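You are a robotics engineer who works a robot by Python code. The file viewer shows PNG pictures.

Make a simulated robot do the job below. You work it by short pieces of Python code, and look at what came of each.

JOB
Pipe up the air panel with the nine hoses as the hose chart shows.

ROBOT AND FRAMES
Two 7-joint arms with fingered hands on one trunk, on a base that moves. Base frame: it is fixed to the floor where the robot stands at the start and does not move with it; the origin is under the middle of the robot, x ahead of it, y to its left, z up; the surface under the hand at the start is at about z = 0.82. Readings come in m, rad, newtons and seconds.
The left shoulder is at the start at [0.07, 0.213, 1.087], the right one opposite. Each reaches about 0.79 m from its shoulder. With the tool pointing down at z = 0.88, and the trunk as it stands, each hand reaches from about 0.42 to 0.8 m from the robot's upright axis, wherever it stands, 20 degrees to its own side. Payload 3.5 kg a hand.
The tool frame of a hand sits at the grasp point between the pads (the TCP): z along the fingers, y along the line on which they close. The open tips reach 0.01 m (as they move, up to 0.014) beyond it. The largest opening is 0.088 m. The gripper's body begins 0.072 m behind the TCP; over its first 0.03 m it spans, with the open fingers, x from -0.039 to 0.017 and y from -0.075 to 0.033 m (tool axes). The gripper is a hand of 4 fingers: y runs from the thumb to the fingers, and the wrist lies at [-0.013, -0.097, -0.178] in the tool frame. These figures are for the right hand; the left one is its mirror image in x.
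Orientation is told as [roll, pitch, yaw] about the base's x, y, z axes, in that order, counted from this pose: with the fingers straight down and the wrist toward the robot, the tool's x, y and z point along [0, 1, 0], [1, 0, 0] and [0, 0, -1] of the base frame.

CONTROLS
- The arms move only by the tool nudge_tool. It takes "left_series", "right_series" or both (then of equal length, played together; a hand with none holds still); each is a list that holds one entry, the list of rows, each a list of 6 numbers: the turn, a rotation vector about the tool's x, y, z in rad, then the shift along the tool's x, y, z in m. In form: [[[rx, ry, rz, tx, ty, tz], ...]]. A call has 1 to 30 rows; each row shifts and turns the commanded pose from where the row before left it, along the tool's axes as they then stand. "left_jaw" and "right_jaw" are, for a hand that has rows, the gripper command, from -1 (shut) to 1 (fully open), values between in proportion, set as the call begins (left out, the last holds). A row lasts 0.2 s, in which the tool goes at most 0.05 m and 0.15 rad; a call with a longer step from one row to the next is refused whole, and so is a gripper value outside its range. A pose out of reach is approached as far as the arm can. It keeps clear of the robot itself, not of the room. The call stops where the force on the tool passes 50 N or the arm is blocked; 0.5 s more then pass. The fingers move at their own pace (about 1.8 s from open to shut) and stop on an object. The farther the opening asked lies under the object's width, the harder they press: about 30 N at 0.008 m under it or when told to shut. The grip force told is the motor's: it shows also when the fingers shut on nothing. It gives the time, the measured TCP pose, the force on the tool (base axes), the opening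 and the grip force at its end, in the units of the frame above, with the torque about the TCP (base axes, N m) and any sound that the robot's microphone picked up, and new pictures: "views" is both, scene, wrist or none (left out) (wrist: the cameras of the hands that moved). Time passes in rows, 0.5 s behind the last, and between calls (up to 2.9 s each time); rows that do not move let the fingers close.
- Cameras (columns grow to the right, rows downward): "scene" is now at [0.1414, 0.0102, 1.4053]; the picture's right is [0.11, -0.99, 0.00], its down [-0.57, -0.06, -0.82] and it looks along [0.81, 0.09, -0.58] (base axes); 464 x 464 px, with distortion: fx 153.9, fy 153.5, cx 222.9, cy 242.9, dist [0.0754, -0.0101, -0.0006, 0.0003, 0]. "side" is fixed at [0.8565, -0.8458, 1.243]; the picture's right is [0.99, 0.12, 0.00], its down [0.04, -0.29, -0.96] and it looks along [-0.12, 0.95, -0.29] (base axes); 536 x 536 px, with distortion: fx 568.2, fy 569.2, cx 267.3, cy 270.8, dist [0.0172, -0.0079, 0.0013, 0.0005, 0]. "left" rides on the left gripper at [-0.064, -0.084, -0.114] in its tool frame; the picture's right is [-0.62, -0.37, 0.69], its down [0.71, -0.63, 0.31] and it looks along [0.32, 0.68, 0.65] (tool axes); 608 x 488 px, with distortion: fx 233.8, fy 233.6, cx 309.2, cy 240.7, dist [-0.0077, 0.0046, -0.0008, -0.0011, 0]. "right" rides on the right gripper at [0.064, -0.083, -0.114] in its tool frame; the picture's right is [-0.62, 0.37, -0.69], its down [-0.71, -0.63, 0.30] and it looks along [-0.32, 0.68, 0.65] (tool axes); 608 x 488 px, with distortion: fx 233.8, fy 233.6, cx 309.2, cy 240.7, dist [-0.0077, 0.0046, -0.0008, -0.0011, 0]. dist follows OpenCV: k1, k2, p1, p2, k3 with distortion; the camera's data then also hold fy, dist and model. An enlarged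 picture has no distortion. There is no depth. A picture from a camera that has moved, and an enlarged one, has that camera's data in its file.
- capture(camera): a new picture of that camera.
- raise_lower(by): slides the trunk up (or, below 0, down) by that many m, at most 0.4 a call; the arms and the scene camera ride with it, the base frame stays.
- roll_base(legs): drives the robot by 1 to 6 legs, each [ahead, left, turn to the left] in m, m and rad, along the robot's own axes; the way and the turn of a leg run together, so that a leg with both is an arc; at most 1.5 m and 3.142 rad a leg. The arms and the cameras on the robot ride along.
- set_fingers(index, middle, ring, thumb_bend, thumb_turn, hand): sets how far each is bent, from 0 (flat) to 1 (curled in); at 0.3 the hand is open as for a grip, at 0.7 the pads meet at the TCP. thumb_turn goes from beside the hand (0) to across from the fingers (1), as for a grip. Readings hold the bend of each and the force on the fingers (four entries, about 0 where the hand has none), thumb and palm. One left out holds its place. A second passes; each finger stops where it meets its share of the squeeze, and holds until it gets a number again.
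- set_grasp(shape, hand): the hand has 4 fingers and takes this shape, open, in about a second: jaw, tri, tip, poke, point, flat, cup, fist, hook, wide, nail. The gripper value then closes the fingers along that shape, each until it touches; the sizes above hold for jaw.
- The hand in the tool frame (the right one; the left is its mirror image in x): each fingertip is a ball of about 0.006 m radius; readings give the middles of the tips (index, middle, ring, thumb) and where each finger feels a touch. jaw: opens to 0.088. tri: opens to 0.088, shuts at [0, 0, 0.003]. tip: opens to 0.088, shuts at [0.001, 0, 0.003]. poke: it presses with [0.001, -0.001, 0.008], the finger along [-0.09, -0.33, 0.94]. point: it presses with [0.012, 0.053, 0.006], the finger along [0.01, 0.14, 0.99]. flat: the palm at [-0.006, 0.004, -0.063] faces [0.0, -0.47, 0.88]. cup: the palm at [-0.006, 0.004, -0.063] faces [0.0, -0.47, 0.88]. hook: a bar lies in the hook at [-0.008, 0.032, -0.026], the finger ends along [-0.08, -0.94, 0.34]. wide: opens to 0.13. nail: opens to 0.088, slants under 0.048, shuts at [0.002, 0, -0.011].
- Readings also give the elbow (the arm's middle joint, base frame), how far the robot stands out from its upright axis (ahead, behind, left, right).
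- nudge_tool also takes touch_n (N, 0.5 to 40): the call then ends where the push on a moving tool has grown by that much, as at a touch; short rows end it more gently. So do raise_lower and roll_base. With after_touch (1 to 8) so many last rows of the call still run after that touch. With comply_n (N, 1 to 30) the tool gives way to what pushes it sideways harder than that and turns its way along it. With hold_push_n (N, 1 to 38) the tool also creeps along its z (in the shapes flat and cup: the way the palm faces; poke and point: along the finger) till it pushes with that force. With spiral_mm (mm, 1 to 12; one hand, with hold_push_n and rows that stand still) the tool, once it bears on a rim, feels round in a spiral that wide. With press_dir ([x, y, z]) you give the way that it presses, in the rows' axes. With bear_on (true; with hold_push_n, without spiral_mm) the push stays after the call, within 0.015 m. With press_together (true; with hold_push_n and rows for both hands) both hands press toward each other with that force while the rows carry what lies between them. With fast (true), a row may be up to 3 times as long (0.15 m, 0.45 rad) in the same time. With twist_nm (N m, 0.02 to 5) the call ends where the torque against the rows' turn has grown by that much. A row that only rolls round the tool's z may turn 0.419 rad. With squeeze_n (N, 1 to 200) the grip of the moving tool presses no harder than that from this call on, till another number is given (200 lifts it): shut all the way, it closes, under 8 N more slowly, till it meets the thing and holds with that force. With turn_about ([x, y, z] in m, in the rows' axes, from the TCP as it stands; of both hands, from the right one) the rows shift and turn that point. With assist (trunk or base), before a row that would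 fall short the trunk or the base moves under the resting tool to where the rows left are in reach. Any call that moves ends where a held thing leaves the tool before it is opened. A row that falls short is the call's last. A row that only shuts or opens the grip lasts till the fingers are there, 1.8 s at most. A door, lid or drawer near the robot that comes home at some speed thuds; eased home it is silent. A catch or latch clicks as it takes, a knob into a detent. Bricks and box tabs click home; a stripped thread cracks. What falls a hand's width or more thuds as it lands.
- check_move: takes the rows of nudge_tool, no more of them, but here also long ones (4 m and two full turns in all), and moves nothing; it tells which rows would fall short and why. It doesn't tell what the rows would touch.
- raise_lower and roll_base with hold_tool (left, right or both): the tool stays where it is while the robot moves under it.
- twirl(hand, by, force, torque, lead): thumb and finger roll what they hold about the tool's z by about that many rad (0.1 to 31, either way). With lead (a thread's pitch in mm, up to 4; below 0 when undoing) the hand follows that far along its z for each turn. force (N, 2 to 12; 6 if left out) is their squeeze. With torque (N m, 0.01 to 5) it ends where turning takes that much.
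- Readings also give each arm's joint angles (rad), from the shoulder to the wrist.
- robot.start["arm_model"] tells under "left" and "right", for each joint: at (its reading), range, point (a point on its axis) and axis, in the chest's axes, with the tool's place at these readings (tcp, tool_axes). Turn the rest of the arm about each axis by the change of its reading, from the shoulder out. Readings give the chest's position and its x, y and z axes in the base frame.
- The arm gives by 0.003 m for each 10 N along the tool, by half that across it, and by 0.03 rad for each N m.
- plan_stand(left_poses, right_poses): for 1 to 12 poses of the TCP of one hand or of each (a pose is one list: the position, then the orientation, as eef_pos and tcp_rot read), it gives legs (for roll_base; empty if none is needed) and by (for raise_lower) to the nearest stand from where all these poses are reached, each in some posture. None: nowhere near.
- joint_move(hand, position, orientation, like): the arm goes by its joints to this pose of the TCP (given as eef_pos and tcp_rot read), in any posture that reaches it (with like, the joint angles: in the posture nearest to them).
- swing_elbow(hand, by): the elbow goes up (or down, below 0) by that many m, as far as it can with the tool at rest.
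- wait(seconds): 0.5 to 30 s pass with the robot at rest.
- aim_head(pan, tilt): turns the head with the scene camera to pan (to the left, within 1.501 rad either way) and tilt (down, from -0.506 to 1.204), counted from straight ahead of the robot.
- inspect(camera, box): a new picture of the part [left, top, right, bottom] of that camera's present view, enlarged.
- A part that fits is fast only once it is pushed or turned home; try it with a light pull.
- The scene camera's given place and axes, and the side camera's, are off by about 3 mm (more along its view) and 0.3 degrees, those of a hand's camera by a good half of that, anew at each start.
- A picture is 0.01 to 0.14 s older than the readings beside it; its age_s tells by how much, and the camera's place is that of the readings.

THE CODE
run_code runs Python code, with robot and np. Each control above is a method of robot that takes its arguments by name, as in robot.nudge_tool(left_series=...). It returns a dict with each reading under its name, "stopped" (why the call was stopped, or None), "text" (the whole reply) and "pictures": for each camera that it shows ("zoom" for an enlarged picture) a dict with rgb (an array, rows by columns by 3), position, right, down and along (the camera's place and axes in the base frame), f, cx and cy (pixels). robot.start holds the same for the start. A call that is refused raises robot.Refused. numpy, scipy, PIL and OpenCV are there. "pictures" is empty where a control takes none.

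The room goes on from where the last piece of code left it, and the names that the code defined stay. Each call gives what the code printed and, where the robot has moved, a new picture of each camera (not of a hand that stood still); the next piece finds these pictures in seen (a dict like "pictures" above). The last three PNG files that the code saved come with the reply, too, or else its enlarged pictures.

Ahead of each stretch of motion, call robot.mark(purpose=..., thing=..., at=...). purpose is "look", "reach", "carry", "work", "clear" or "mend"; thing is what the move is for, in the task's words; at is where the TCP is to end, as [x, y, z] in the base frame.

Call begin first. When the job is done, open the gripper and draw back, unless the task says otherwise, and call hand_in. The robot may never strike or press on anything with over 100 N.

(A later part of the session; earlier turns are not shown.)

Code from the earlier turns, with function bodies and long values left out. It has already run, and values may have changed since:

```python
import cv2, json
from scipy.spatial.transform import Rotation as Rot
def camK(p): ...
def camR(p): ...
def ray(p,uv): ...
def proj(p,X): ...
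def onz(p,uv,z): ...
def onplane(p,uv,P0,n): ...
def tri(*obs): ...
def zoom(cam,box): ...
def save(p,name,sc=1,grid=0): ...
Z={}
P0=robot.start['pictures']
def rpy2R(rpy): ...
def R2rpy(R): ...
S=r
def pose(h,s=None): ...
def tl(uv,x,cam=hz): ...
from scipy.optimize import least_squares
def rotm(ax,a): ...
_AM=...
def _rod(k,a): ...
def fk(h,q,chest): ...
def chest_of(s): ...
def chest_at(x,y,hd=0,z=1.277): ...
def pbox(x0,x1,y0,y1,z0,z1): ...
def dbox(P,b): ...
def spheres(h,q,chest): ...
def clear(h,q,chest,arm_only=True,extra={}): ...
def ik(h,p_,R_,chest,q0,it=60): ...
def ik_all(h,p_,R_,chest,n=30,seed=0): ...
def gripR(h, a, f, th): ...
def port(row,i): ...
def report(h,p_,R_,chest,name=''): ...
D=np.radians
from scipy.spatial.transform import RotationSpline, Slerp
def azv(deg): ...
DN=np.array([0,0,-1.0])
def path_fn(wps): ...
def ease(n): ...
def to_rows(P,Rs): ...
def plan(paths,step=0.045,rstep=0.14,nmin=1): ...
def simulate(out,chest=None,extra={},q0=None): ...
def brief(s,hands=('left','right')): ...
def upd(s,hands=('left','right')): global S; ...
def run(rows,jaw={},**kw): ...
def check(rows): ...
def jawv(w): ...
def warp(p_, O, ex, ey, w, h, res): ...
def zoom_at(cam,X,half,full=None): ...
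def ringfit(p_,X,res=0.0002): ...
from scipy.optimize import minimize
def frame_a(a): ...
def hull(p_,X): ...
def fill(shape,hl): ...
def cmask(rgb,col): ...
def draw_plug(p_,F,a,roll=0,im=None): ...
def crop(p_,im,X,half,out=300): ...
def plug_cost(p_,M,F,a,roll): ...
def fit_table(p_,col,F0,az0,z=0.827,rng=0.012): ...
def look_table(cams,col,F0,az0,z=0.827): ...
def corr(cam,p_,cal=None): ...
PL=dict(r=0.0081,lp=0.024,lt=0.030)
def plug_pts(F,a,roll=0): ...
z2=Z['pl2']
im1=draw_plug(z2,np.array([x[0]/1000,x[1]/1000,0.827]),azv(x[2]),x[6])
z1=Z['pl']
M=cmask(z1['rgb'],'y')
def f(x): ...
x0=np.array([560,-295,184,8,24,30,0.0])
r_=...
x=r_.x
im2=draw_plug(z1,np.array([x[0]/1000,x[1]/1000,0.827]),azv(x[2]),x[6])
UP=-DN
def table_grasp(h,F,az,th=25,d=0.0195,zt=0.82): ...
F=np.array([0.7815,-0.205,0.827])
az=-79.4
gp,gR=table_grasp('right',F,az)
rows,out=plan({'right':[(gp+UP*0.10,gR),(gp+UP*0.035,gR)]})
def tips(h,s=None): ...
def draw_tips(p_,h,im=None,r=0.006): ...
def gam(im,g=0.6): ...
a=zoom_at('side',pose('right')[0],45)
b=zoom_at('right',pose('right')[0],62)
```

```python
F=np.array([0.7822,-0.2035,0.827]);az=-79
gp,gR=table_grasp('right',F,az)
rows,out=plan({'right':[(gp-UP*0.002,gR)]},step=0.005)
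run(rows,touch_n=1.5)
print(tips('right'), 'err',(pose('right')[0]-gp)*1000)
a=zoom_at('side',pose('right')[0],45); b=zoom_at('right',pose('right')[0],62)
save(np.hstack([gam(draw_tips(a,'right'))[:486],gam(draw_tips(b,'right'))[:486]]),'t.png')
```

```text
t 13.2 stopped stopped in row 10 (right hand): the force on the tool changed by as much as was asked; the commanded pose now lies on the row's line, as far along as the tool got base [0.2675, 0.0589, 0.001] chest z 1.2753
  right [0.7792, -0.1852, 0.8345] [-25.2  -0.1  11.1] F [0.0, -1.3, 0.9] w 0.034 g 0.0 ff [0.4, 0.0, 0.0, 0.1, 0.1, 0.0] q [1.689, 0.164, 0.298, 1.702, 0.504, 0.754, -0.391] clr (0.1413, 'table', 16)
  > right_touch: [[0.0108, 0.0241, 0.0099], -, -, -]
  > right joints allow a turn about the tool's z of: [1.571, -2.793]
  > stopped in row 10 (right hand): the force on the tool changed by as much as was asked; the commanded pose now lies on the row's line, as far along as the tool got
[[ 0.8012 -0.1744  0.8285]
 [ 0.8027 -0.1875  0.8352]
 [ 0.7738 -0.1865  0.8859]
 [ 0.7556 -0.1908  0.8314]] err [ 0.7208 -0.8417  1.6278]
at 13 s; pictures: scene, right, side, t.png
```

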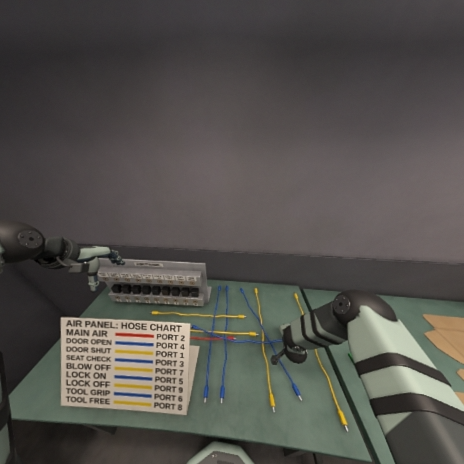

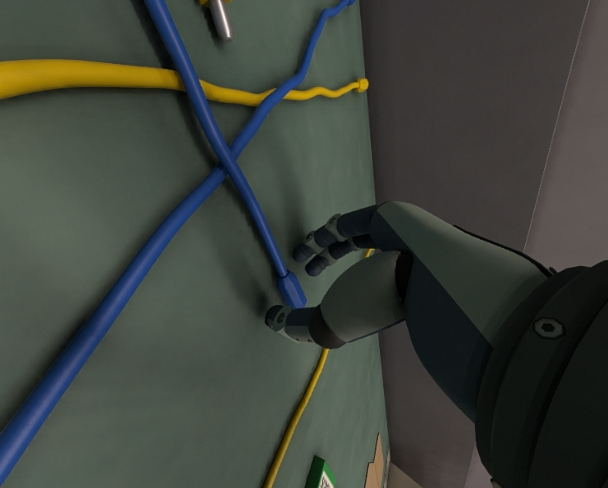

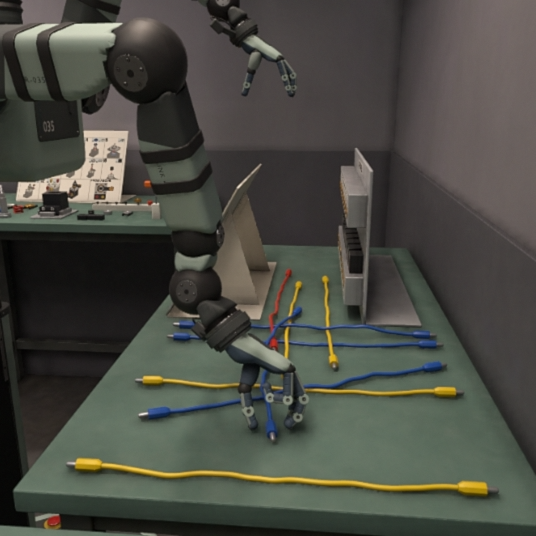

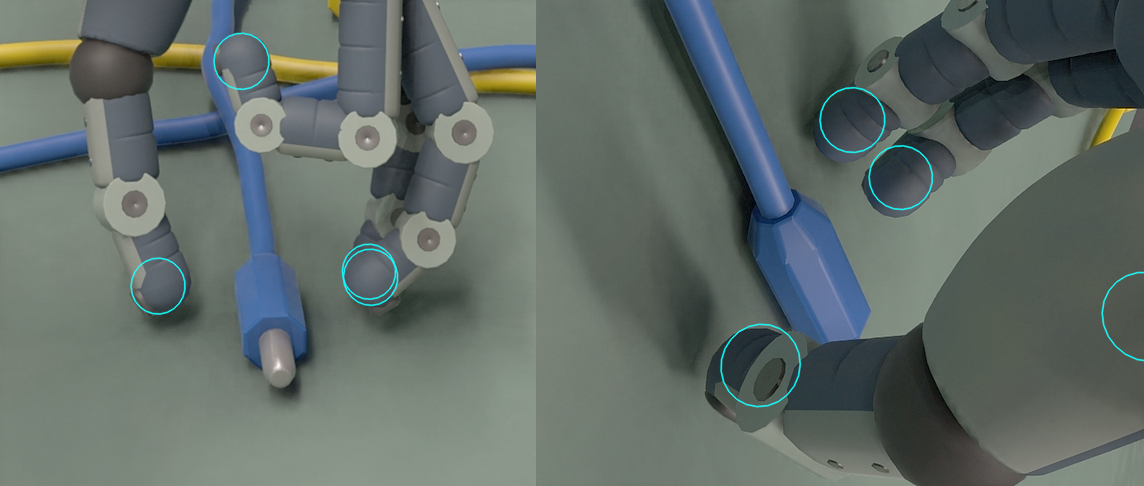

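```python
def table_grasp(h,F,az,th=23,d=0.020,zt=0.82,roll=5):
    a=azv(az); R_=gripR(h,a,DN,D(th)); y=R_[:,1]
    f=DN*np.cos(D(roll))+y*np.sin(D(roll)); R_=gripR(h,a,f,D(th))
    sx=1 if h=='right' else -1
    idx=R_@np.array([0.0066*sx,0.017,0.003]); p_=np.array(F)-a*d; p_[2]=zt+0.0082-idx[2]
    p_=p_-y*((R_@np.array([0,0,0.003]))@y); return p_,R_
gp,gR=table_grasp('right',F,az); print(gp)
rows,out=plan({'right':[(gp,gR)]},step=0.005,rstep=0.05)
run(rows,{'right':jawv(0.025)})
print(tips('right'))
def close(h,**kw): return upd(robot.nudge_tool(**{h+'_series':[[[0]*6]],h+'_jaw':-1},**kw),(h,))
close('right')
print(tips('right'),S['right_fingertips'])
def closeup(h,cams=None,X=None):
    X=pose(h)[0] if X is None else X; ims=[]
    for c_ in cams or ['side',h]:
        z_=zoom_at(c_,X,dict(scene=30,side=40).get(c_,62)); Z['cu_'+c_]=z_; ims.append(cv2.resize(gam(z_['rgb'],0.7),(int(z_['rgb'].shape[1]*480/z_['rgb'].shape[0]),480)))
    save(np.hstack(ims),'t.png')
closeup('right')
```

```text
[ 0.7781 -0.1839  0.832 ]
t 14.2 stopped None base [0.2675, 0.0589, 0.001] chest z 1.2753
  right [0.7776, -0.1834, 0.832] [-23.   -4.9  11. ] F [2.0, -0.8, 1.6] w 0.0218 g 0.0 ff [0.0, 0.0, 0.1, 0.1, 1.9, 0.0] q [1.676, 0.183, 0.267, 1.731, 0.412, 0.867, -0.389] clr (0.1337, 'table', 16)
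  > right_touch: [-, -, -, [0.002, -0.0218, 0.0101]]
  > right joints allow a turn about the tool's z of: [1.745, -4.363]
[[ 0.7942 -0.1743  0.8278]
 [ 0.7982 -0.188   0.8331]
 [ 0.7678 -0.1854  0.8828]
 [ 0.7616 -0.1886  0.8276]]
t 15.2 stopped None base [0.2675, 0.0589, 0.001] chest z 1.2753
  right [0.778, -0.1832, 0.8329] [-23.   -4.9  11.1] F [2.8, -0.3, 4.5] w 0.004 g 0.4 ff [3.7, 2.5, 0.1, 0.0, 1.9, 0.0] q [1.677, 0.183, 0.267, 1.733, 0.412, 0.867, -0.387] clr (0.1341, 'table', 16)
  > left_mean force: [0.1, 0.02, 0.14]
  > right_mean force: [1.07, 0.39, 2.99]
  > right_touch: [[0.0104, 0.0106, 0.0101], [-0.0054, 0.0067, 0.0068], -, [0.0004, -0.0076, 0.0047]]
  > right joints allow a turn about the tool's z of: [1.745, -4.363]
[[ 0.7883 -0.176   0.8269]
 [ 0.7895 -0.189   0.8336]
 [ 0.7684 -0.1856  0.8841]
 [ 0.767  -0.1867  0.8288]] [[0.0074, 0.0109, 0.0044], [-0.0072, 0.0102, 0.0032], [-0.0208, -0.0055, -0.0475], [0.0, -0.0118, 0.0034]]
at 16 s; pictures: scene, right, side, t.png
```

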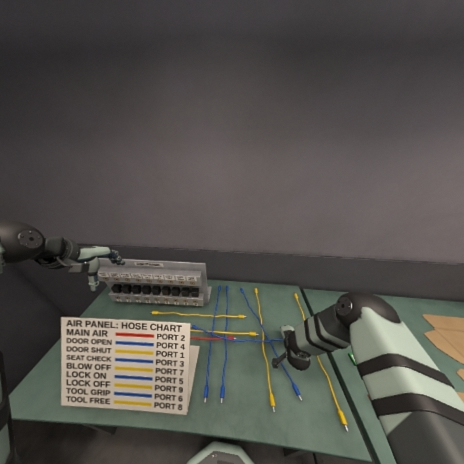

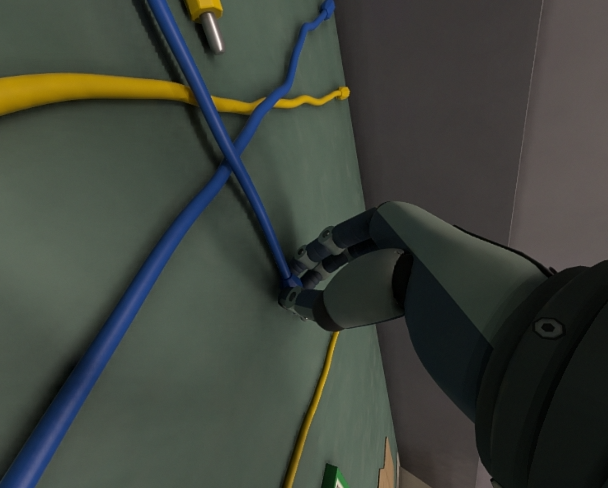

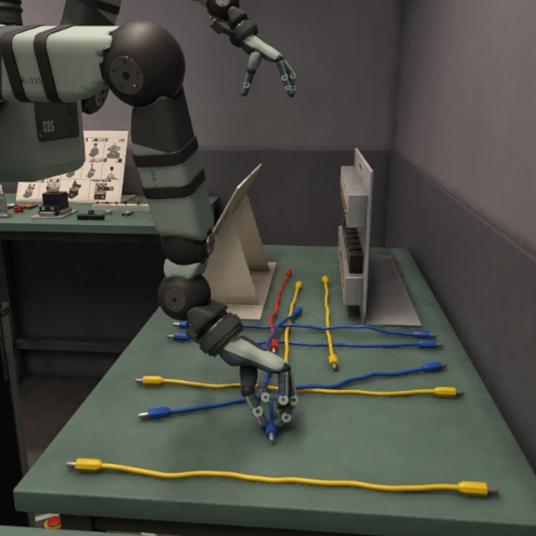

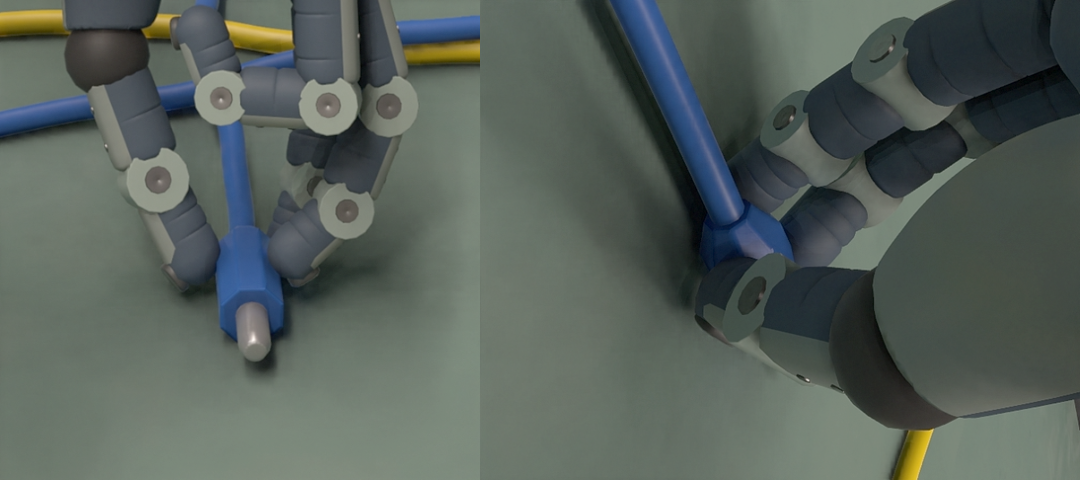

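```python
robot.mark(purpose='carry',thing='blue hose for SEAT CHECK to port 3',at=[0.72,-0.02,1.37])
p_,R_=pose('right')
rows,out=plan({'right':[(p_+UP*0.05,R_)]},step=0.012)
run(rows)
print(S['right_fingertips'],S['right_bend'])
closeup('right')
```

```text
t 17.7 stopped None base [0.2675, 0.0589, 0.001] chest z 1.2753
  right [0.7768, -0.1824, 0.8806] [-23.1  -4.6  11.1] F [-0.3, -0.8, 0.2] w 0.0022 g 21.3 ff [10.1, 11.5, 0.1, 0.1, 23.7, 0.1] q [1.833, 0.209, 0.288, 1.876, 0.482, 0.843, -0.358] clr (0.1829, 'table', 16)
  > right_touch: [[0.0078, 0.0057, 0.0042], [-0.0084, 0.0075, 0.0092], -, [-0.0002, -0.0052, 0.0026]]
  > right joints allow a turn about the tool's z of: [2.094, -3.491]
[[0.0093, 0.0092, 0.0042], [-0.0085, 0.0092, 0.0039], [-0.0216, -0.0033, -0.0554], [0.0002, -0.0081, 0.0021]] [0.65, 0.67, 1.0, 0.68, 1.0]
at 18 s; pictures: scene, right, side, t.png
```

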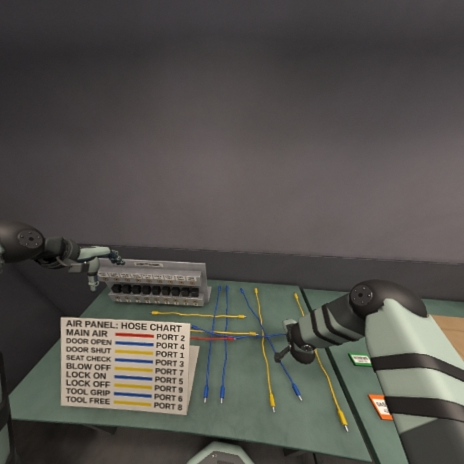

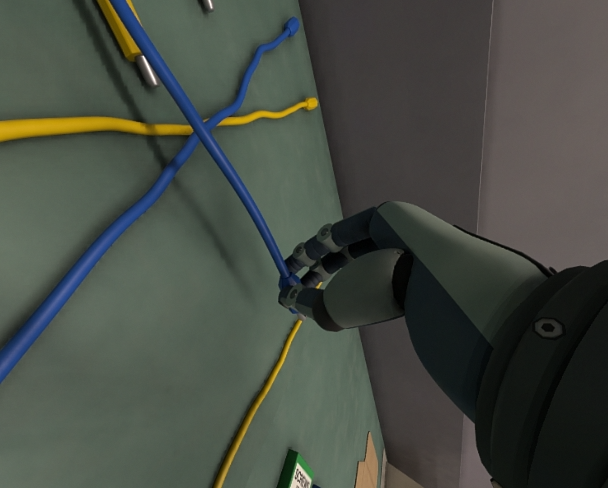

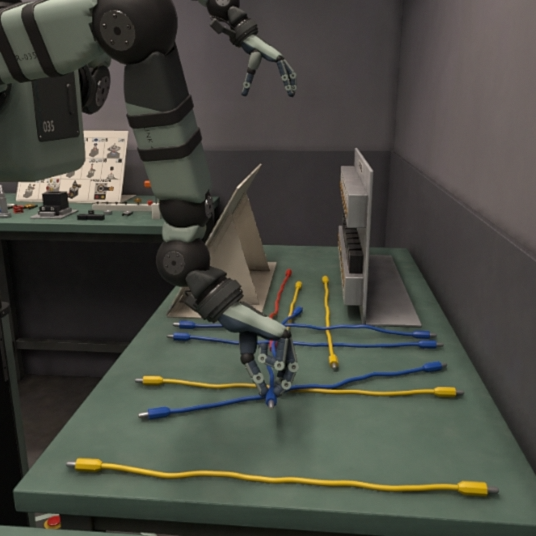

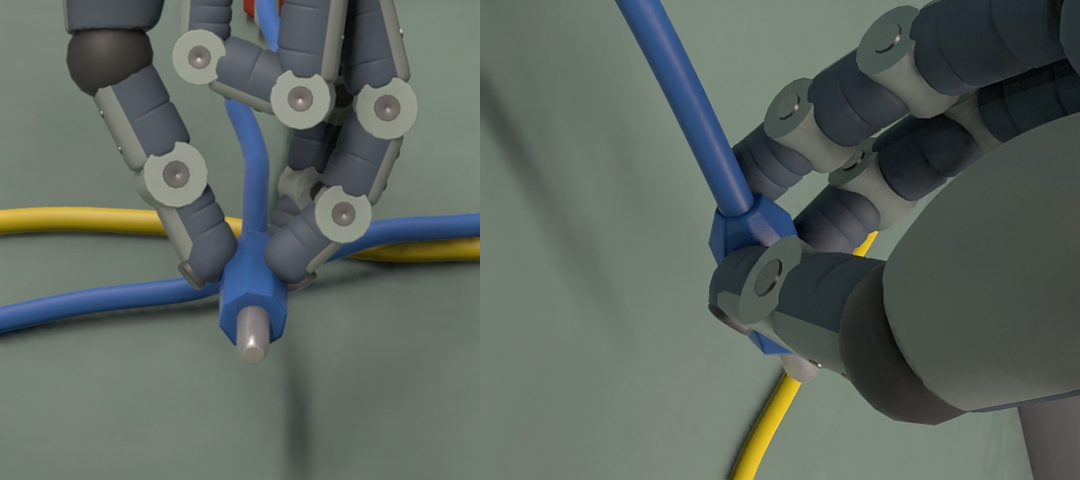

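```python
def fit_axis(obs,F0,a0):
    # obs: (picture, pixel, s) with s the point's place on the plug axis (tip .014, front face 0, rear -.0295); s None: any point of the axis
    a0,b_,c_=frame_a(a0)
    def un(x): a=a0+x[3]*b_+x[4]*c_; return F0+x[:3],a/np.linalg.norm(a)
    def res(x):
        F,a=un(x); r_=[]
        for p_,uv,s in obs:
            o,v=ray(p_,uv)
            if s is None: n=np.cross(v,a); r_.append((F-o)@n/np.linalg.norm(n))
            else: d=F+a*s-o; r_+=list(d-(d@v)*v)
        return np.r_[np.array(r_)*1000,x[3:]*0.5,x[:3]*20]
    r_=least_squares(res,np.zeros(5)); F,a=un(r_.x); return F,a,float(np.sqrt(2*r_.cost))
def cu(cam,u,v,off=0):
    k=Z['cu_'+cam]['rgb'].shape[0]/480; return Z['cu_'+cam],((u-off+.5)*k-.5,(v+.5)*k-.5)
def inhand(h,F,a):
    p_,R_=pose(h); Ft=R_.T@(F-p_); at=R_.T@a; sx=-1 if h=='right' else 1
    print(h,'F_tool',(Ft*1000).round(1),'tip_tool',((Ft+at*0.014)*1000).round(1),'theta %.1f  skew %.1f'%(np.degrees(np.arctan2(at[2],sx*at[0])),np.degrees(np.arcsin(at[1])))); return Ft,at
F,a,e=fit_axis([(*cu('side',253,353),0.014),(*cu('side',253,316),0.0),(*cu('right',737,207,480),-0.0295),(*cu('right',802,371,480),0.013)],pose('right')[0]+azv(-79)*0.02,azv(-79))
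print(F,a,e); inhand('right',F,a)
save(np.hstack([gam(draw_plug(Z['cu_side'],F,a))[:486],gam(draw_plug(Z['cu_right'],F,a))[:486]]),'t.png')
```

```text
[ 0.7809 -0.2043  0.8742] [ 0.1505 -0.9883 -0.0238] 2.3845265008805847
right F_tool [-18.   -0.7  14.6] tip_tool [-30.8  -1.3  20.4] theta 24.3  skew -2.5
at 18 s; pictures: t.png
```

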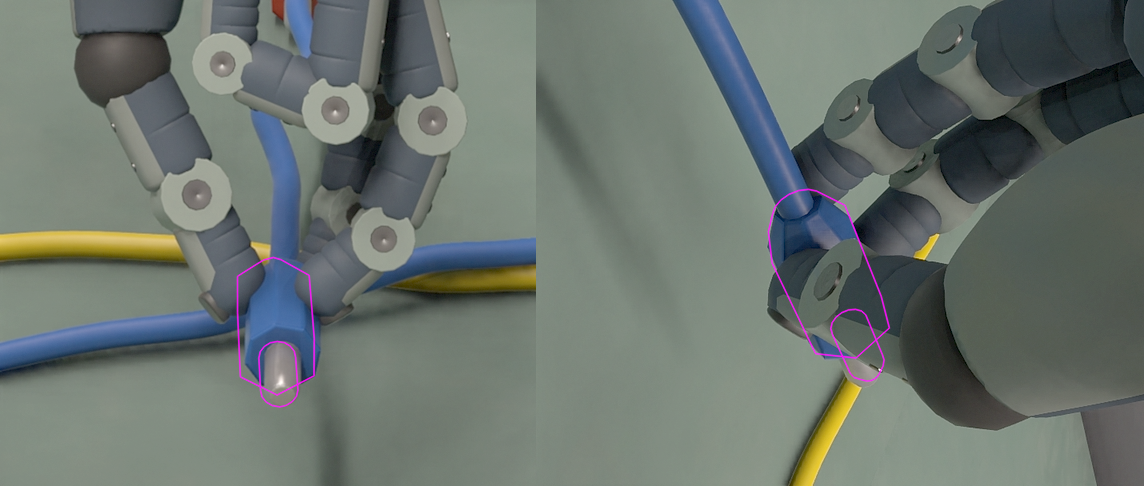

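```python
def margin(h,q): rng=_AM[h]['rng']; return float(np.minimum(q-rng[:,0],rng[:,1]-q).min())
def track(h,wps,q0=None,chest=None,start=None,n=16):
    f=path_fn([start or pose(h)]+wps); P,Rs=f(np.linspace(0,1,n+1)); q=np.array(S[h+'_joint angles'] if q0 is None else q0); chest=chest or chest_of(S); e=0;m=9;trav=0
    for p_,R_ in zip(P,Rs):
        q2,e_=ik(h,p_,R_,chest,q,it=15); trav+=np.abs(q2-q).sum(); q=q2; e=max(e,e_); m=min(m,margin(h,q))
    return q,e,m,trav
def aim(az,el): return azv(az)*np.cos(D(el))+UP*np.sin(D(el))
L=[]
for az_ in (-80,-50,-20):
  for el in (0,25):
    for roll in (0,25,50):
      for P_ in ([0.72,-0.04,1.37],[0.78,-0.04,1.37]):
        a=aim(az_,el); y=gripR('right',a,DN,0)[:,1]; f=gripR('right',a,DN,0)[:,2]*np.cos(D(roll))+y*np.sin(D(roll))
        q,e,m,tr=track('right',[(np.array(P_),gripR('right',a,f,D(23)))]); L.append((round(m,2),round(tr,1),round(e,4),az_,el,roll,P_,q.round(2)))
for l in sorted(L,key=lambda l:-l[0])[:14]: print(l)
```

```text
(0.15, np.float64(6.0), 0.0, -80, 25, 0, [0.78, -0.04, 1.37], array([ 2.82, -0.23,  0.79,  1.44,  1.3 , -0.44, -0.8 ]))
(0.15, np.float64(7.0), 0.0002, -20, 25, 50, [0.78, -0.04, 1.37], array([ 2.81,  0.28, -0.23,  2.09, -1.32,  0.23, -1.61]))
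(0.1, np.float64(5.3), 0.0, -80, 0, 0, [0.78, -0.04, 1.37], array([ 2.87, -0.01,  0.76,  1.49,  1.04, -0.61, -0.59]))
(0.1, np.float64(5.0), 0.0, -80, 0, 50, [0.78, -0.04, 1.37], array([2.84, 0.11, 0.98, 2.2 , 1.37, 0.52, 0.33]))
(0.1, np.float64(5.1), 0.0, -80, 25, 25, [0.78, -0.04, 1.37], array([ 2.87, -0.02,  0.96,  1.92,  1.29,  0.11, -0.38]))
(0.07, np.float64(4.7), 0.0, -80, 0, 25, [0.78, -0.04, 1.37], array([ 2.9 ,  0.18,  0.95,  1.92,  1.12, -0.  , -0.22]))
(0.06, np.float64(5.6), 0.0, -80, 0, 25, [0.72, -0.04, 1.37], array([ 2.9 ,  0.28,  1.2 ,  2.09,  1.36, -0.04, -0.12]))
(0.06, np.float64(6.1), 0.0314, -80, 0, 50, [0.72, -0.04, 1.37], array([2.9 , 0.18, 1.07, 2.33, 1.39, 0.45, 0.35]))
(0.06, np.float64(6.3), 0.0188, -80, 25, 0, [0.72, -0.04, 1.37], array([ 2.91, -0.17,  0.91,  1.64,  1.34, -0.45, -0.7 ]))
(0.05, np.float64(5.4), 0.0001, -50, 0, 0, [0.72, -0.04, 1.37], array([ 2.91,  0.42,  1.03,  1.85,  0.99, -0.48, -0.9 ]))
(0.05, np.float64(4.9), 0.0, -50, 25, 0, [0.78, -0.04, 1.37], array([ 2.91,  0.17,  0.9 ,  1.84,  0.98, -0.17, -1.  ]))
(0.05, np.float64(4.5), 0.0, -50, 25, 25, [0.78, -0.04, 1.37], array([ 2.92,  0.46,  0.89,  2.19,  0.77,  0.35, -0.9 ]))
(0.05, np.float64(8.0), 0.0428, -50, 25, 50, [0.72, -0.04, 1.37], array([ 1.74,  0.78,  2.32,  2.46,  1.41,  0.81, -1.17]))
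(0.05, np.float64(7.6), 0.0374, -20, 0, 50, [0.72, -0.04, 1.37], array([ 2.88,  0.3 , -0.26,  2.2 , -1.25,  0.14, -1.22]))
at 18 s; pictures: none, as the robot has not moved
```

```python
L=[]
for az_ in (-45,-20,0,20):
  for el in (40,55,70):
    for roll in (-20,0,20):
      for P_ in ([0.76,-0.02,1.37],[0.82,-0.02,1.37]):
        a=aim(az_,el); G=gripR('right',a,DN,0); f=G[:,2]*np.cos(D(roll))+G[:,1]*np.sin(D(roll))
        q,e,m,tr=track('right',[(np.array(P_),gripR('right',a,f,D(23)))]); L.append((round(m,2),round(float(tr),1),round(e,4),az_,el,roll,P_,q.round(2)))
for l in sorted(L,key=lambda l:-l[0])[:10]: print(l)
L=[]
for faz in (-100,-80,-60,-40):
  for P_ in ([0.72,-0.03,0.95],[0.78,-0.03,0.95]):
    R_=gripR('left',DN,azv(faz),D(30)); pre=np.array(P_)-azv(faz)*0.07+UP*0.04
    q,e,m,tr=track('left',[(np.array([0.74,0.2,1.2]),Slerp([0,1],Rot.from_matrix([pose('left')[1],R_]))(0.6).as_matrix()),(pre,R_),(np.array(P_),R_)]); print(faz,P_,round(m,2),round(tr,1),round(e,4),q.round(2),clear('left',q,chest_of(S),False))
```

```text
(0.17, 5.1, 0.0, -20, 70, -20, [0.82, -0.02, 1.37], array([ 2.79, -0.06,  0.84,  2.04,  1.1 ,  0.59, -1.19]))
(0.14, 5.6, 0.0, -45, 40, -20, [0.82, -0.02, 1.37], array([ 2.8 , -0.26,  0.73,  1.46,  1.08, -0.34, -1.24]))
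(0.14, 4.8, 0.0, -45, 55, 0, [0.82, -0.02, 1.37], array([ 2.83, -0.06,  0.86,  1.91,  1.06,  0.31, -1.04]))
(0.13, 5.1, 0.0, -45, 55, 20, [0.82, -0.02, 1.37], array([ 2.84,  0.19,  0.78,  2.15,  0.74,  0.7 , -1.17]))
(0.13, 6.4, 0.0001, -20, 70, 0, [0.82, -0.02, 1.37], array([ 2.83,  0.27,  0.66,  2.22,  0.41,  0.86, -1.71]))
(0.13, 6.6, 0.0001, 0, 40, 20, [0.82, -0.02, 1.37], array([ 2.84,  0.23, -0.07,  1.86, -0.98, -0.03, -1.71]))
(0.11, 6.4, 0.0001, 0, 70, -20, [0.82, -0.02, 1.37], array([ 2.86,  0.28,  0.64,  2.21,  0.35,  0.77, -1.86]))
(0.11, 6.9, 0.0001, 20, 40, 0, [0.82, -0.02, 1.37], array([ 2.84,  0.22, -0.01,  1.73, -0.9 , -0.3 , -1.81]))
(0.11, 7.7, 0.0001, 20, 55, 0, [0.82, -0.02, 1.37], array([ 2.77, -0.03, -0.35,  1.83, -1.36,  0.12, -2.  ]))
(0.1, 5.9, 0.0, -45, 55, -20, [0.76, -0.02, 1.37], array([ 2.87, -0.26,  0.97,  1.77,  1.37, -0.09, -1.07]))
-100 [0.72, -0.03, 0.95] 0.16 5.3 0.0 [ 1.71 -0.21  0.03  1.68 -1.02  0.66  0.05] (-0.04, 'chart', 14)
-100 [0.78, -0.03, 0.95] 0.15 5.1 0.0 [ 1.69 -0.21 -0.01  1.43 -0.92  0.53  0.27] (-0.0088, 'chart', 13)
-80 [0.72, -0.03, 0.95] 0.09 7.4 0.0002 [ 1.73 -0.22  0.21  1.86 -0.72  1.09  0.23] (0.0108, 'chart', 14)
-80 [0.78, -0.03, 0.95] 0.08 6.3 0.0001 [ 1.78 -0.32  0.12  1.67 -0.53  0.96  0.6 ] (0.0107, 'chart', 14)
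-60 [0.72, -0.03, 0.95] 0.03 14.1 0.0162 [ 1.52 -0.13  0.85  1.84  0.89  1.38  1.25] (0.079, 'chart', 9)
-60 [0.78, -0.03, 0.95] 0.03 10.6 0.0002 [ 1.74 -0.35  0.53  1.69  0.63  1.11  1.42] (0.1035, 'chart', 16)
-40 [0.72, -0.03, 0.95] 0.03 14.0 0.0983 [ 1.29 -0.22  1.07  1.48  1.4   1.34  1.59] (0.0613, 'chart', 4)
-40 [0.78, -0.03, 0.95] 0.04 12.1 0.0514 [ 1.47 -0.36  0.86  1.4   1.32  1.09  1.72] (0.1091, 'chart', 6)
at 18 s; pictures: none, as the robot has not moved
```

```python
L=[]
for az_ in (-60,-30,0):
  for el in (55,75):
    for roll in (-20,0,20):
      for P_ in ([0.80,0.08,1.52],[0.86,0.08,1.52]):
        a=aim(az_,el); G=gripR('right',a,DN,0); f=G[:,2]*np.cos(D(roll))+G[:,1]*np.sin(D(roll))
        q,e,m,tr=track('right',[(np.array(P_),gripR('right',a,f,D(23)))],n=24); L.append((round(m,2),round(float(tr),1),round(e,4),az_,el,roll,P_,q.round(2),fk('right',q,chest_of(S))[2][3].round(2)))
for l in sorted(L,key=lambda l:l[1]+100*l[2])[:8]: print(l)
for faz in (-120,-100,-80):
  for P_ in ([0.78,0.08,1.09],[0.84,0.08,1.09]):
    R_=gripR('left',DN,azv(faz),D(30)); pre=np.array(P_)-azv(faz)*0.06+UP*0.04
    q,e,m,tr=track('left',[(pre,R_),(np.array(P_),R_)]); print(faz,P_,round(m,2),round(tr,1),round(e,4),q.round(2),clear('left',q,chest_of(S),False))
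```

```text
(0.09, 5.9, 0.0, -30, 55, 20, [0.86, 0.08, 1.52], array([ 2.87,  0.11,  0.78,  1.56,  0.32,  0.17, -1.52]), array([ 0.44, -0.16,  1.55]))
(0.1, 6.2, 0.0, -30, 55, 0, [0.86, 0.08, 1.52], array([ 2.87, -0.15,  0.82,  1.28,  0.7 , -0.1 , -1.52]), array([ 0.44, -0.09,  1.55]))
(0.07, 6.2, 0.0, 0, 55, 0, [0.86, 0.08, 1.52], array([ 2.86,  0.16,  0.65,  1.47,  0.01, -0.14, -1.74]), array([ 0.44, -0.18,  1.55]))
(0.07, 6.3, 0.0, 0, 55, -20, [0.86, 0.08, 1.52], array([ 2.89, -0.04,  0.75,  1.35,  0.45, -0.21, -1.76]), array([ 0.44, -0.12,  1.55]))
(0.11, 6.4, 0.0, -30, 75, 0, [0.86, 0.08, 1.52], array([ 2.85, -0.14,  0.84,  1.5 ,  0.75,  0.36, -1.59]), array([ 0.44, -0.09,  1.55]))
(0.09, 6.5, 0.0, -60, 55, 20, [0.86, 0.08, 1.52], array([ 2.81, -0.32,  0.84,  1.16,  0.97,  0.04, -1.3 ]), array([ 0.45, -0.04,  1.53]))
(0.03, 6.5, 0.0, -30, 55, 0, [0.8, 0.08, 1.52], array([ 2.93, -0.03,  1.05,  1.47,  0.92, -0.01, -1.52]), array([ 0.42, -0.12,  1.56]))
(0.04, 6.5, 0.0, -30, 55, 20, [0.8, 0.08, 1.52], array([ 2.93,  0.23,  0.98,  1.76,  0.54,  0.23, -1.51]), array([ 0.42, -0.2 ,  1.56]))
-120 [0.78, 0.08, 1.09] 0.17 4.6 0.0 [ 1.99  0.11 -0.09  1.46 -1.22 -0.14  0.18] (0.0749, 'up', 17)
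-120 [0.84, 0.08, 1.09] 0.17 6.5 0.0002 [ 1.82  0.15  0.03  1.03 -1.19 -0.3   0.4 ] (0.0285, 'plate', 17)
-100 [0.78, 0.08, 1.09] 0.17 3.7 0.0 [ 2.13  0.03 -0.14  1.83 -1.12  0.29  0.15] (0.0553, 'chart', 16)
-100 [0.84, 0.08, 1.09] 0.17 4.2 0.0 [ 2.04  0.05 -0.1   1.52 -1.04  0.18  0.34] (0.0516, 'plate', 23)
-80 [0.78, 0.08, 1.09] 0.17 4.2 0.0 [ 2.21 -0.15 -0.14  2.08 -1.02  0.75  0.33] (0.0349, 'chart', 17)
-80 [0.84, 0.08, 1.09] 0.17 4.0 0.0 [ 2.17 -0.14 -0.12  1.83 -0.86  0.63  0.55] (0.0569, 'chart', 16)
at 18 s; pictures: none, as the robot has not moved
```

```python
def aimR(h,az_,el,roll=0,th=23):
    a=aim(az_,el); G=gripR(h,a,DN,0); return gripR(h,a,G[:,2]*np.cos(D(roll))+G[:,1]*np.sin(D(roll)),D(th))
HI=(np.array([0.84,0.08,1.52]),aimR('right',-20,55,10))
def mid(R1,R2,t): return Slerp([0,1],Rot.from_matrix([R1,R2]))(t).as_matrix()
R_=pose('right')[1]
robot.mark(purpose='carry',thing='blue hose for SEAT CHECK to port 3',at=list(HI[0]))
rows,out=plan({'right':[(np.array([0.79,-0.02,1.10]),mid(R_,HI[1],0.3)),(np.array([0.82,0.08,1.32]),mid(R_,HI[1],0.7)),HI]},step=0.04); simulate(out); check(rows)
run(rows)
robot.mark(purpose='reach',thing='free plug of the blue hose',at=[0.80,0.09,1.09])
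upd(robot.set_grasp(shape='tri',hand='left'))
print(S['right_fingertips'])
```

```text
sim right n 21 err 0.0000 clear (0.0806, 'table', 28) limit margin 0.15 q [ 2.82  0.21  0.98  1.57  0.48  0.09 -1.7 ]
 arm-arm 0.147
 check: every row is in reach
right fingertips at the last pose, as now bent (base frame): [[0.843, 0.088, 1.512], [0.846, 0.085, 1.529], [0.788, 0.082, 1.551], [0.839, 0.071, 1.519]]
t 21.9 stopped stopped in row 19 (right hand): the held thing left the tool; the commanded pose is now the measured one base [0.2674, 0.0588, 0.001] chest z 1.2762
  right [0.8299, 0.0815, 1.4243] [-71.2  -9.7  69.4] F [-0.5, -0.1, 0.0] w 0.0002 g 30.6 ff [0.0, 0.0, 0.0, 0.0, 0.0, 0.1] q [2.752, 0.18, 1.035, 1.798, 0.695, 0.332, -1.389] clr (0.3879, 'chart', 16)
  > right joints allow a turn about the tool's z of: [1.047, -1.396]
  > heard: thud
  > stopped in row 19 (right hand): the held thing left the tool; the commanded pose is now the measured one
t 22.8 stopped None base [0.2675, 0.0589, 0.001] chest z 1.2746
  left [0.6972, 0.4243, 1.2585] [-0.1  0.   0.1] F [0.3, 0.1, 0.2] w 0.0864 g 0.1 ff [0.0, 0.0, 0.0, 0.0, 0.0, 0.1] q [2.806, -0.202, -1.037, 2.049, -0.96, -0.339, -0.225] clr (0.3156, 'chart', 16)
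  right [0.8302, 0.0801, 1.4254] [-71.1  -9.5  69. ] F [0.4, 0.5, -0.3] w 0.0002 g 30.2 ff [0.1, 0.0, 0.0, 0.0, 0.0, 0.1] q [2.754, 0.173, 1.037, 1.796, 0.705, 0.326, -1.381] clr (0.3865, 'chart', 16)
[[0.0057, -0.0014, 0.0004], [-0.0075, 0.0035, 0.0017], [-0.0216, -0.0033, -0.0554], [-0.0002, 0.0032, -0.0011]]
at 23 s; pictures: scene, right, side
```

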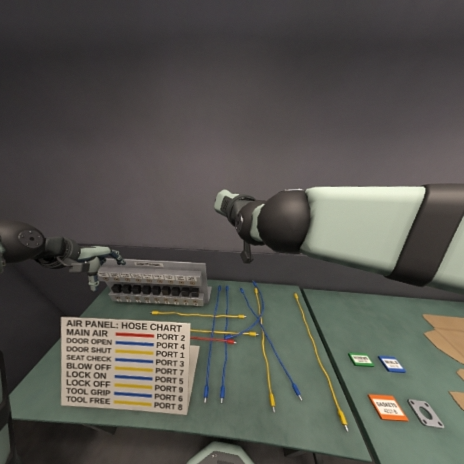

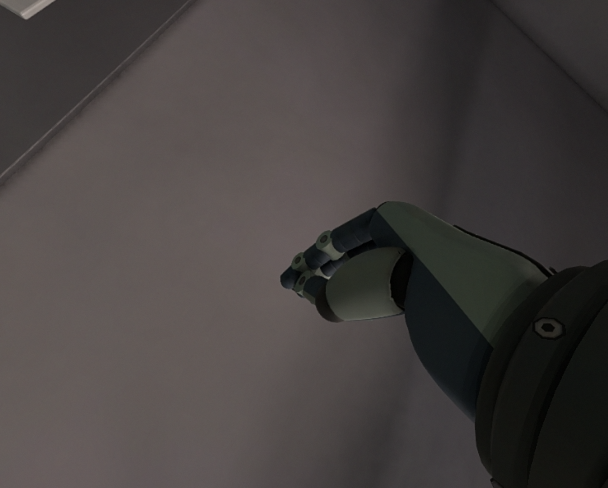

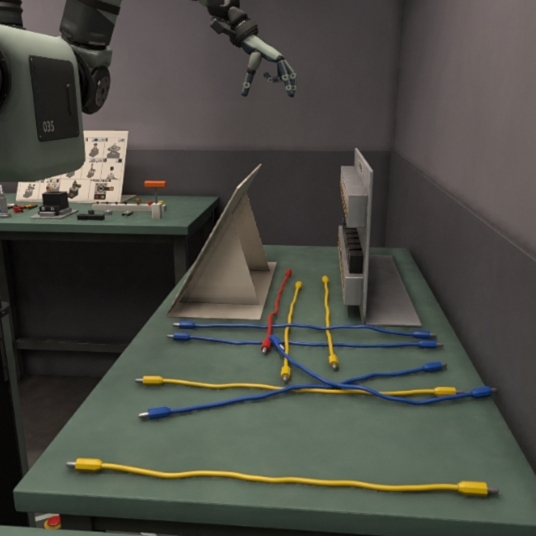

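```python
a=zoom('scene',[175,270,325,420]); b=zoom('side',[230,300,510,440]); c=zoom('side',[235,305,325,395])
```

```text
at 23 s; pictures: 121_zoom.png, 122_zoom.png, 123_zoom.png
```

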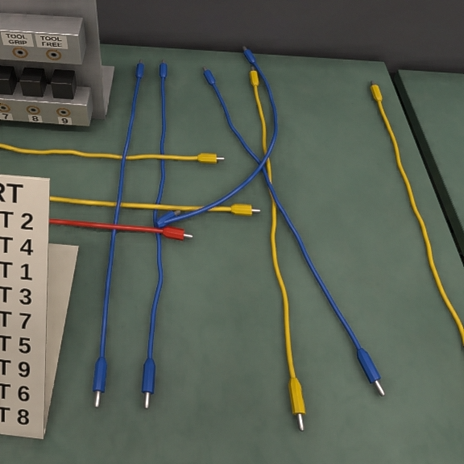

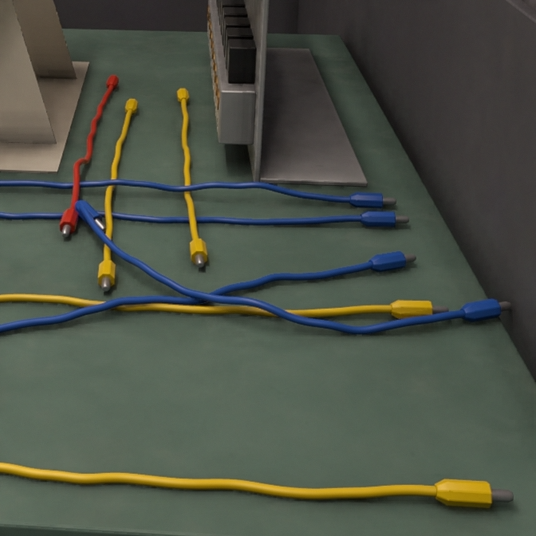

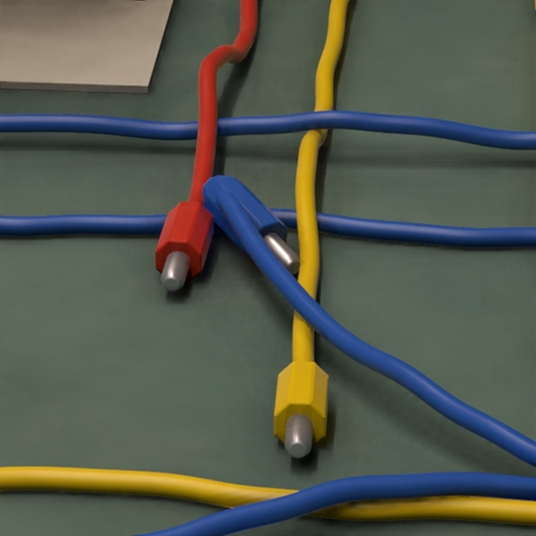

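```python
print(onz(b,(500,307),0.827),onz(b,(465,312),0.827))
res=look_table(['scene','side'],'b',[1.09,-0.06,0.827],15)
zz=zoom('side',[0,150,120,536]); zz=corr('side',zz)
save(gam(zz['rgb'],0.5),'t2.png')
Z['col']=zz
```

```text
[ 1.0944 -0.0466  0.827 ] [ 1.0656 -0.0581  0.827 ]
scene [ 1.0853 -0.0509  0.827 ] az 25.0 cost -499
side [ 1.0898 -0.0486  0.827 ] az 24.1 cost -560
at 23 s; pictures: t.png, t2.png
```

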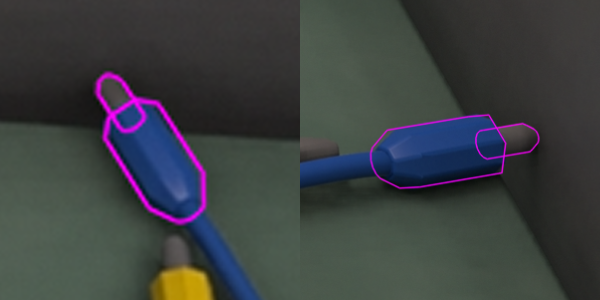

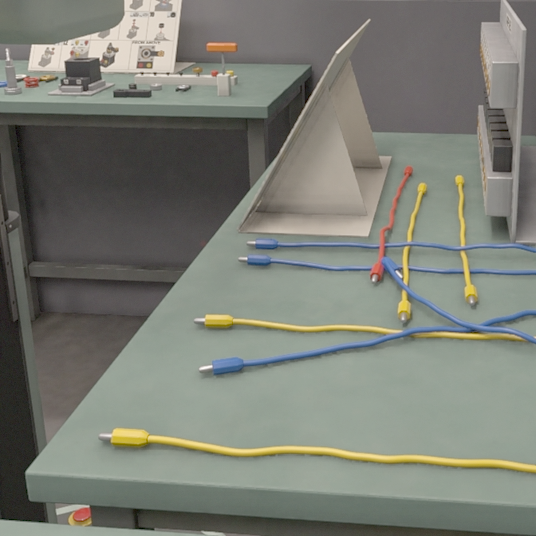

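```python
for y_ in (-0.02,0.06,0.14): print('column',onplane(zz,(45,440),[0,y_,0],[0,1,0]),onplane(zz,(20,215),[0,y_,0],[0,1,0]))
d1=seen['side']; s1=seen['scene']
o,v1=ray(d1,(395,151)); _,v2=ray(d1,(534,227)); n=np.cross(v1,v2)
for uv in [(150,246),(215,250),(30,246)]: print('dado',onplane(P0['scene'],(uv[0],196+ (uv[0]-150)*0.045),o,n))
a=zoom('scene',[130,225,230,275]); 
print('chest front',[onplane(d1,(84,165),[0,y_,0],[0,1,0]) for y_ in (0.0,0.06,0.12)])
Fq=np.array([1.089,-0.049,0.827])
for h in ('right','left'):
  for th in (30,40):
    R_=gripR(h,azv(24.5),DN,D(th)); p_=Fq-azv(24.5)*0.012+UP*0.004
    for (bx,by,hd) in ([(0.30,0.0,30),(0.30,-0.05,40),(0.30,0.05,40)] if h=='right' else [(0.30,-0.05,-20),(0.30,-0.05,-35),(0.30,0.05,-35)]):
        for z_ in (1.277,1.19,1.11):
            sols=ik_all(h,p_,R_,chest_at(bx,by,D(hd),z_),n=8)
            if sols: q=max(sols,key=lambda q:margin(h,q)); print(h,th,bx,by,hd,z_,q.round(2),clear(h,q,chest_at(bx,by,D(hd),z_),True))
```

```text
column [ 0.3175 -0.02    0.608 ] [ 0.326  -0.02    0.9191]
column [0.2652 0.06   0.5464] [0.2746 0.06   0.8878]
column [0.213  0.14   0.4849] [0.2232 0.14   0.8564]
dado [1.1166 0.6014 1.0578]
dado [1.1966 0.1791 1.0307]
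dado [1.0443 1.3133 1.0708]
chest front [array([ 0.4669, -0.    ,  1.1464]), array([0.4392, 0.06  , 1.1396]), array([0.4116, 0.12  , 1.1327])]
right 30 0.3 0.0 30 1.11 [ 1.4   0.63  0.91  0.2   0.   -1.25 -2.41] (0.0763, 'wall', 16)
right 30 0.3 -0.05 40 1.19 [ 1.22  0.8   1.1   0.31  0.04 -1.08 -2.53] (0.0758, 'wall', 16)
right 30 0.3 -0.05 40 1.11 [ 1.66  0.96  0.59  0.73 -0.23 -0.94 -2.19] (0.0756, 'wall', 16)
right 30 0.3 0.05 40 1.11 [ 1.58  1.11  0.73  0.61 -0.12 -1.14 -2.4 ] (0.0758, 'wall', 16)
right 40 0.3 0.0 30 1.11 [ 1.53  0.86  0.89  0.7  -0.08 -0.91 -2.52] (0.1002, 'wall', 16)
right 40 0.3 -0.05 40 1.19 [ 1.26  0.94  0.89  0.61 -0.41 -0.8  -2.32] (0.1002, 'wall', 16)
right 40 0.3 -0.05 40 1.11 [ 1.73  0.98  0.3   0.85 -0.62 -0.68 -2.05] (0.1002, 'wall', 16)
right 40 0.3 0.05 40 1.19 [ 1.04  1.03  1.22  0.4  -0.31 -1.08 -2.51] (0.1003, 'wall', 16)
right 40 0.3 0.05 40 1.11 [ 1.6   1.16  0.52  0.71 -0.62 -0.93 -2.17] (0.1002, 'wall', 16)
left 30 0.3 -0.05 -20 1.19 [ 1.5   0.24  0.39  0.63 -0.06 -0.18 -1.35] (0.0748, 'chart', 3)
left 30 0.3 -0.05 -20 1.11 [ 1.78  0.28  0.3   0.9  -0.03 -0.17 -1.3 ] (0.0587, 'chart', 2)
left 30 0.3 -0.05 -35 1.277 [ 1.33  0.59  0.48  0.71 -0.17 -0.01 -1.44] (0.1206, 'plate', 11)
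left 30 0.3 -0.05 -35 1.19 [ 1.74  0.55  0.05  1.08 -0.24  0.08 -1.23] (0.1194, 'chart', 2)
left 30 0.3 -0.05 -35 1.11 [ 1.99  0.41 -0.27  1.25 -0.36  0.07 -1.03] (0.1089, 'chart', 1)
left 30 0.3 0.05 -35 1.19 [ 1.63  0.36  0.2   0.88 -0.05  0.01 -1.13] (0.0654, 'chart', 2)
left 30 0.3 0.05 -35 1.11 [ 1.89  0.35  0.09  1.09 -0.04 -0.02 -1.08] (0.0392, 'chart', 2)
left 40 0.3 -0.05 -20 1.19 [ 1.55  0.25  0.39  0.81 -0.02  0.1  -1.46] (0.0803, 'chart', 3)
left 40 0.3 -0.05 -20 1.11 [ 1.81  0.26  0.3   1.05  0.02  0.09 -1.39] (0.0632, 'chart', 2)
left 40 0.3 -0.05 -35 1.277 [ 1.35  0.57  0.42  0.84 -0.16  0.25 -1.51] (0.1163, 'table', 16)
left 40 0.3 -0.05 -35 1.19 [ 1.71  0.66  0.31  1.19 -0.08  0.3  -1.56] (0.1037, 'chart', 2)
left 40 0.3 -0.05 -35 1.11 [ 2.    0.69  0.23  1.38  0.02  0.26 -1.55] (0.0709, 'chart', 2)
left 40 0.3 0.05 -35 1.277 [ 1.24  0.28  0.4   0.48  0.01  0.12 -1.31] (0.0811, 'chart', 3)
left 40 0.3 0.05 -35 1.19 [ 1.6   0.44  0.47  0.98  0.12  0.25 -1.45] (0.0564, 'chart', 2)
left 40 0.3 0.05 -35 1.11 [ 1.91  0.32  0.11  1.19  0.06  0.2  -1.16] (0.0438, 'chart', 1)
at 23 s; pictures: 129_zoom.png
```

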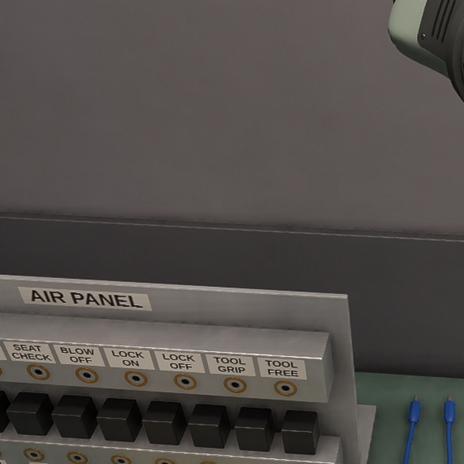

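```python
for uv in [(2,215),(462,240)]: print('dado',onplane(a,uv,o,n))
robot.mark(purpose='mend',thing='fallen blue hose',at=[1.078,-0.054,0.831])
upd(robot.set_grasp(shape='tip',hand='left'),('left',)); print(S['left_fingertips'],S['left_bend'])
upd(robot.set_grasp(shape='tip',hand='right'),('right',)); print(S['right_fingertips'],S['right_bend'])
def drive(x,y,hd,**kw):
    bx,by,bh=S['robot x, y, heading']; t=D(hd)-bh; d=rotm([0,0,1],-bh)@np.array([x-bx,y-by,0])
    if abs(t)>1e-3:
        V=np.array([[np.sin(t),-(1-np.cos(t))],[1-np.cos(t),np.sin(t)]])/t; d=np.linalg.solve(V,d[:2])
    return upd(robot.roll_base(legs=[[float(d[0]),float(d[1]),float(t)]],**kw))
drive(0.36,0.0,-25)
print(S['stands out'])
zz=zoom('side',[0,100,300,400]); save(gam(zz['rgb'],0.5),'t2.png')
```

```text
dado [0.9977 0.6044 1.1195]
dado [0.9665 0.1001 1.1531]
t 23.7 stopped None base [0.2675, 0.0589, 0.001] chest z 1.2746
  left [0.697, 0.4242, 1.2586] [-0.1  0.   0.1] F [-0.3, 0.5, 0.2] w 0.0859 g 0.0 ff [0.1, 0.0, 0.0, 0.0, 0.1, 0.0] q [2.806, -0.202, -1.037, 2.051, -0.96, -0.339, -0.225] clr (0.3152, 'chart', 16)
[[-0.0005, 0.0483, 0.0019], [0.0073, -0.0018, -0.0355], [0.0212, -0.0064, -0.0455], [-0.0001, -0.0506, 0.0009]] [0.31, 0.9, 0.95, 0.3, 0.97]
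t 24.6 stopped None base [0.2675, 0.0589, 0.001] chest z 1.2746
  right [0.83, 0.0801, 1.4254] [-71.1  -9.5  69. ] F [0.2, -0.3, 0.8] w 0.077 g 0.0 ff [0.0, 0.0, 0.0, 0.1, 0.0, 0.0] q [2.754, 0.173, 1.037, 1.796, 0.705, 0.326, -1.381] clr (0.3866, 'chart', 16)
[[0.0016, 0.0457, 0.0031], [-0.0078, -0.0039, -0.0363], [-0.0214, -0.0059, -0.048], [-0.0002, -0.0447, 0.0032]] [0.34, 0.91, 0.96, 0.35, 1.0]
t 27.1 stopped None base [0.3618, 0.0036, -0.432] chest z 1.2755
  left [0.9068, 0.1491, 1.2568] [ -0.2   0.1 -25. ] F [0.1, 0.8, -0.5] w 0.0858 g 0.0 ff [0.0, 0.0, 0.0, 0.0, 0.0, 0.1] q [2.806, -0.202, -1.037, 2.051, -0.96, -0.339, -0.225] clr (0.2499, 'chart', 0)
  right [0.8791, -0.2189, 1.424] [-71.   -9.5  43.9] F [0.7, 0.2, 1.3] w 0.0825 g 0.0 ff [0.0, 0.0, 0.0, 0.1, 0.1, 0.0] q [2.756, 0.173, 1.037, 1.798, 0.705, 0.326, -1.381] clr (0.4402, 'wall', 16)
[0.585, 0.265, 0.419, 0.301]
at 27 s; pictures: scene, right, left, side, t2.png
```

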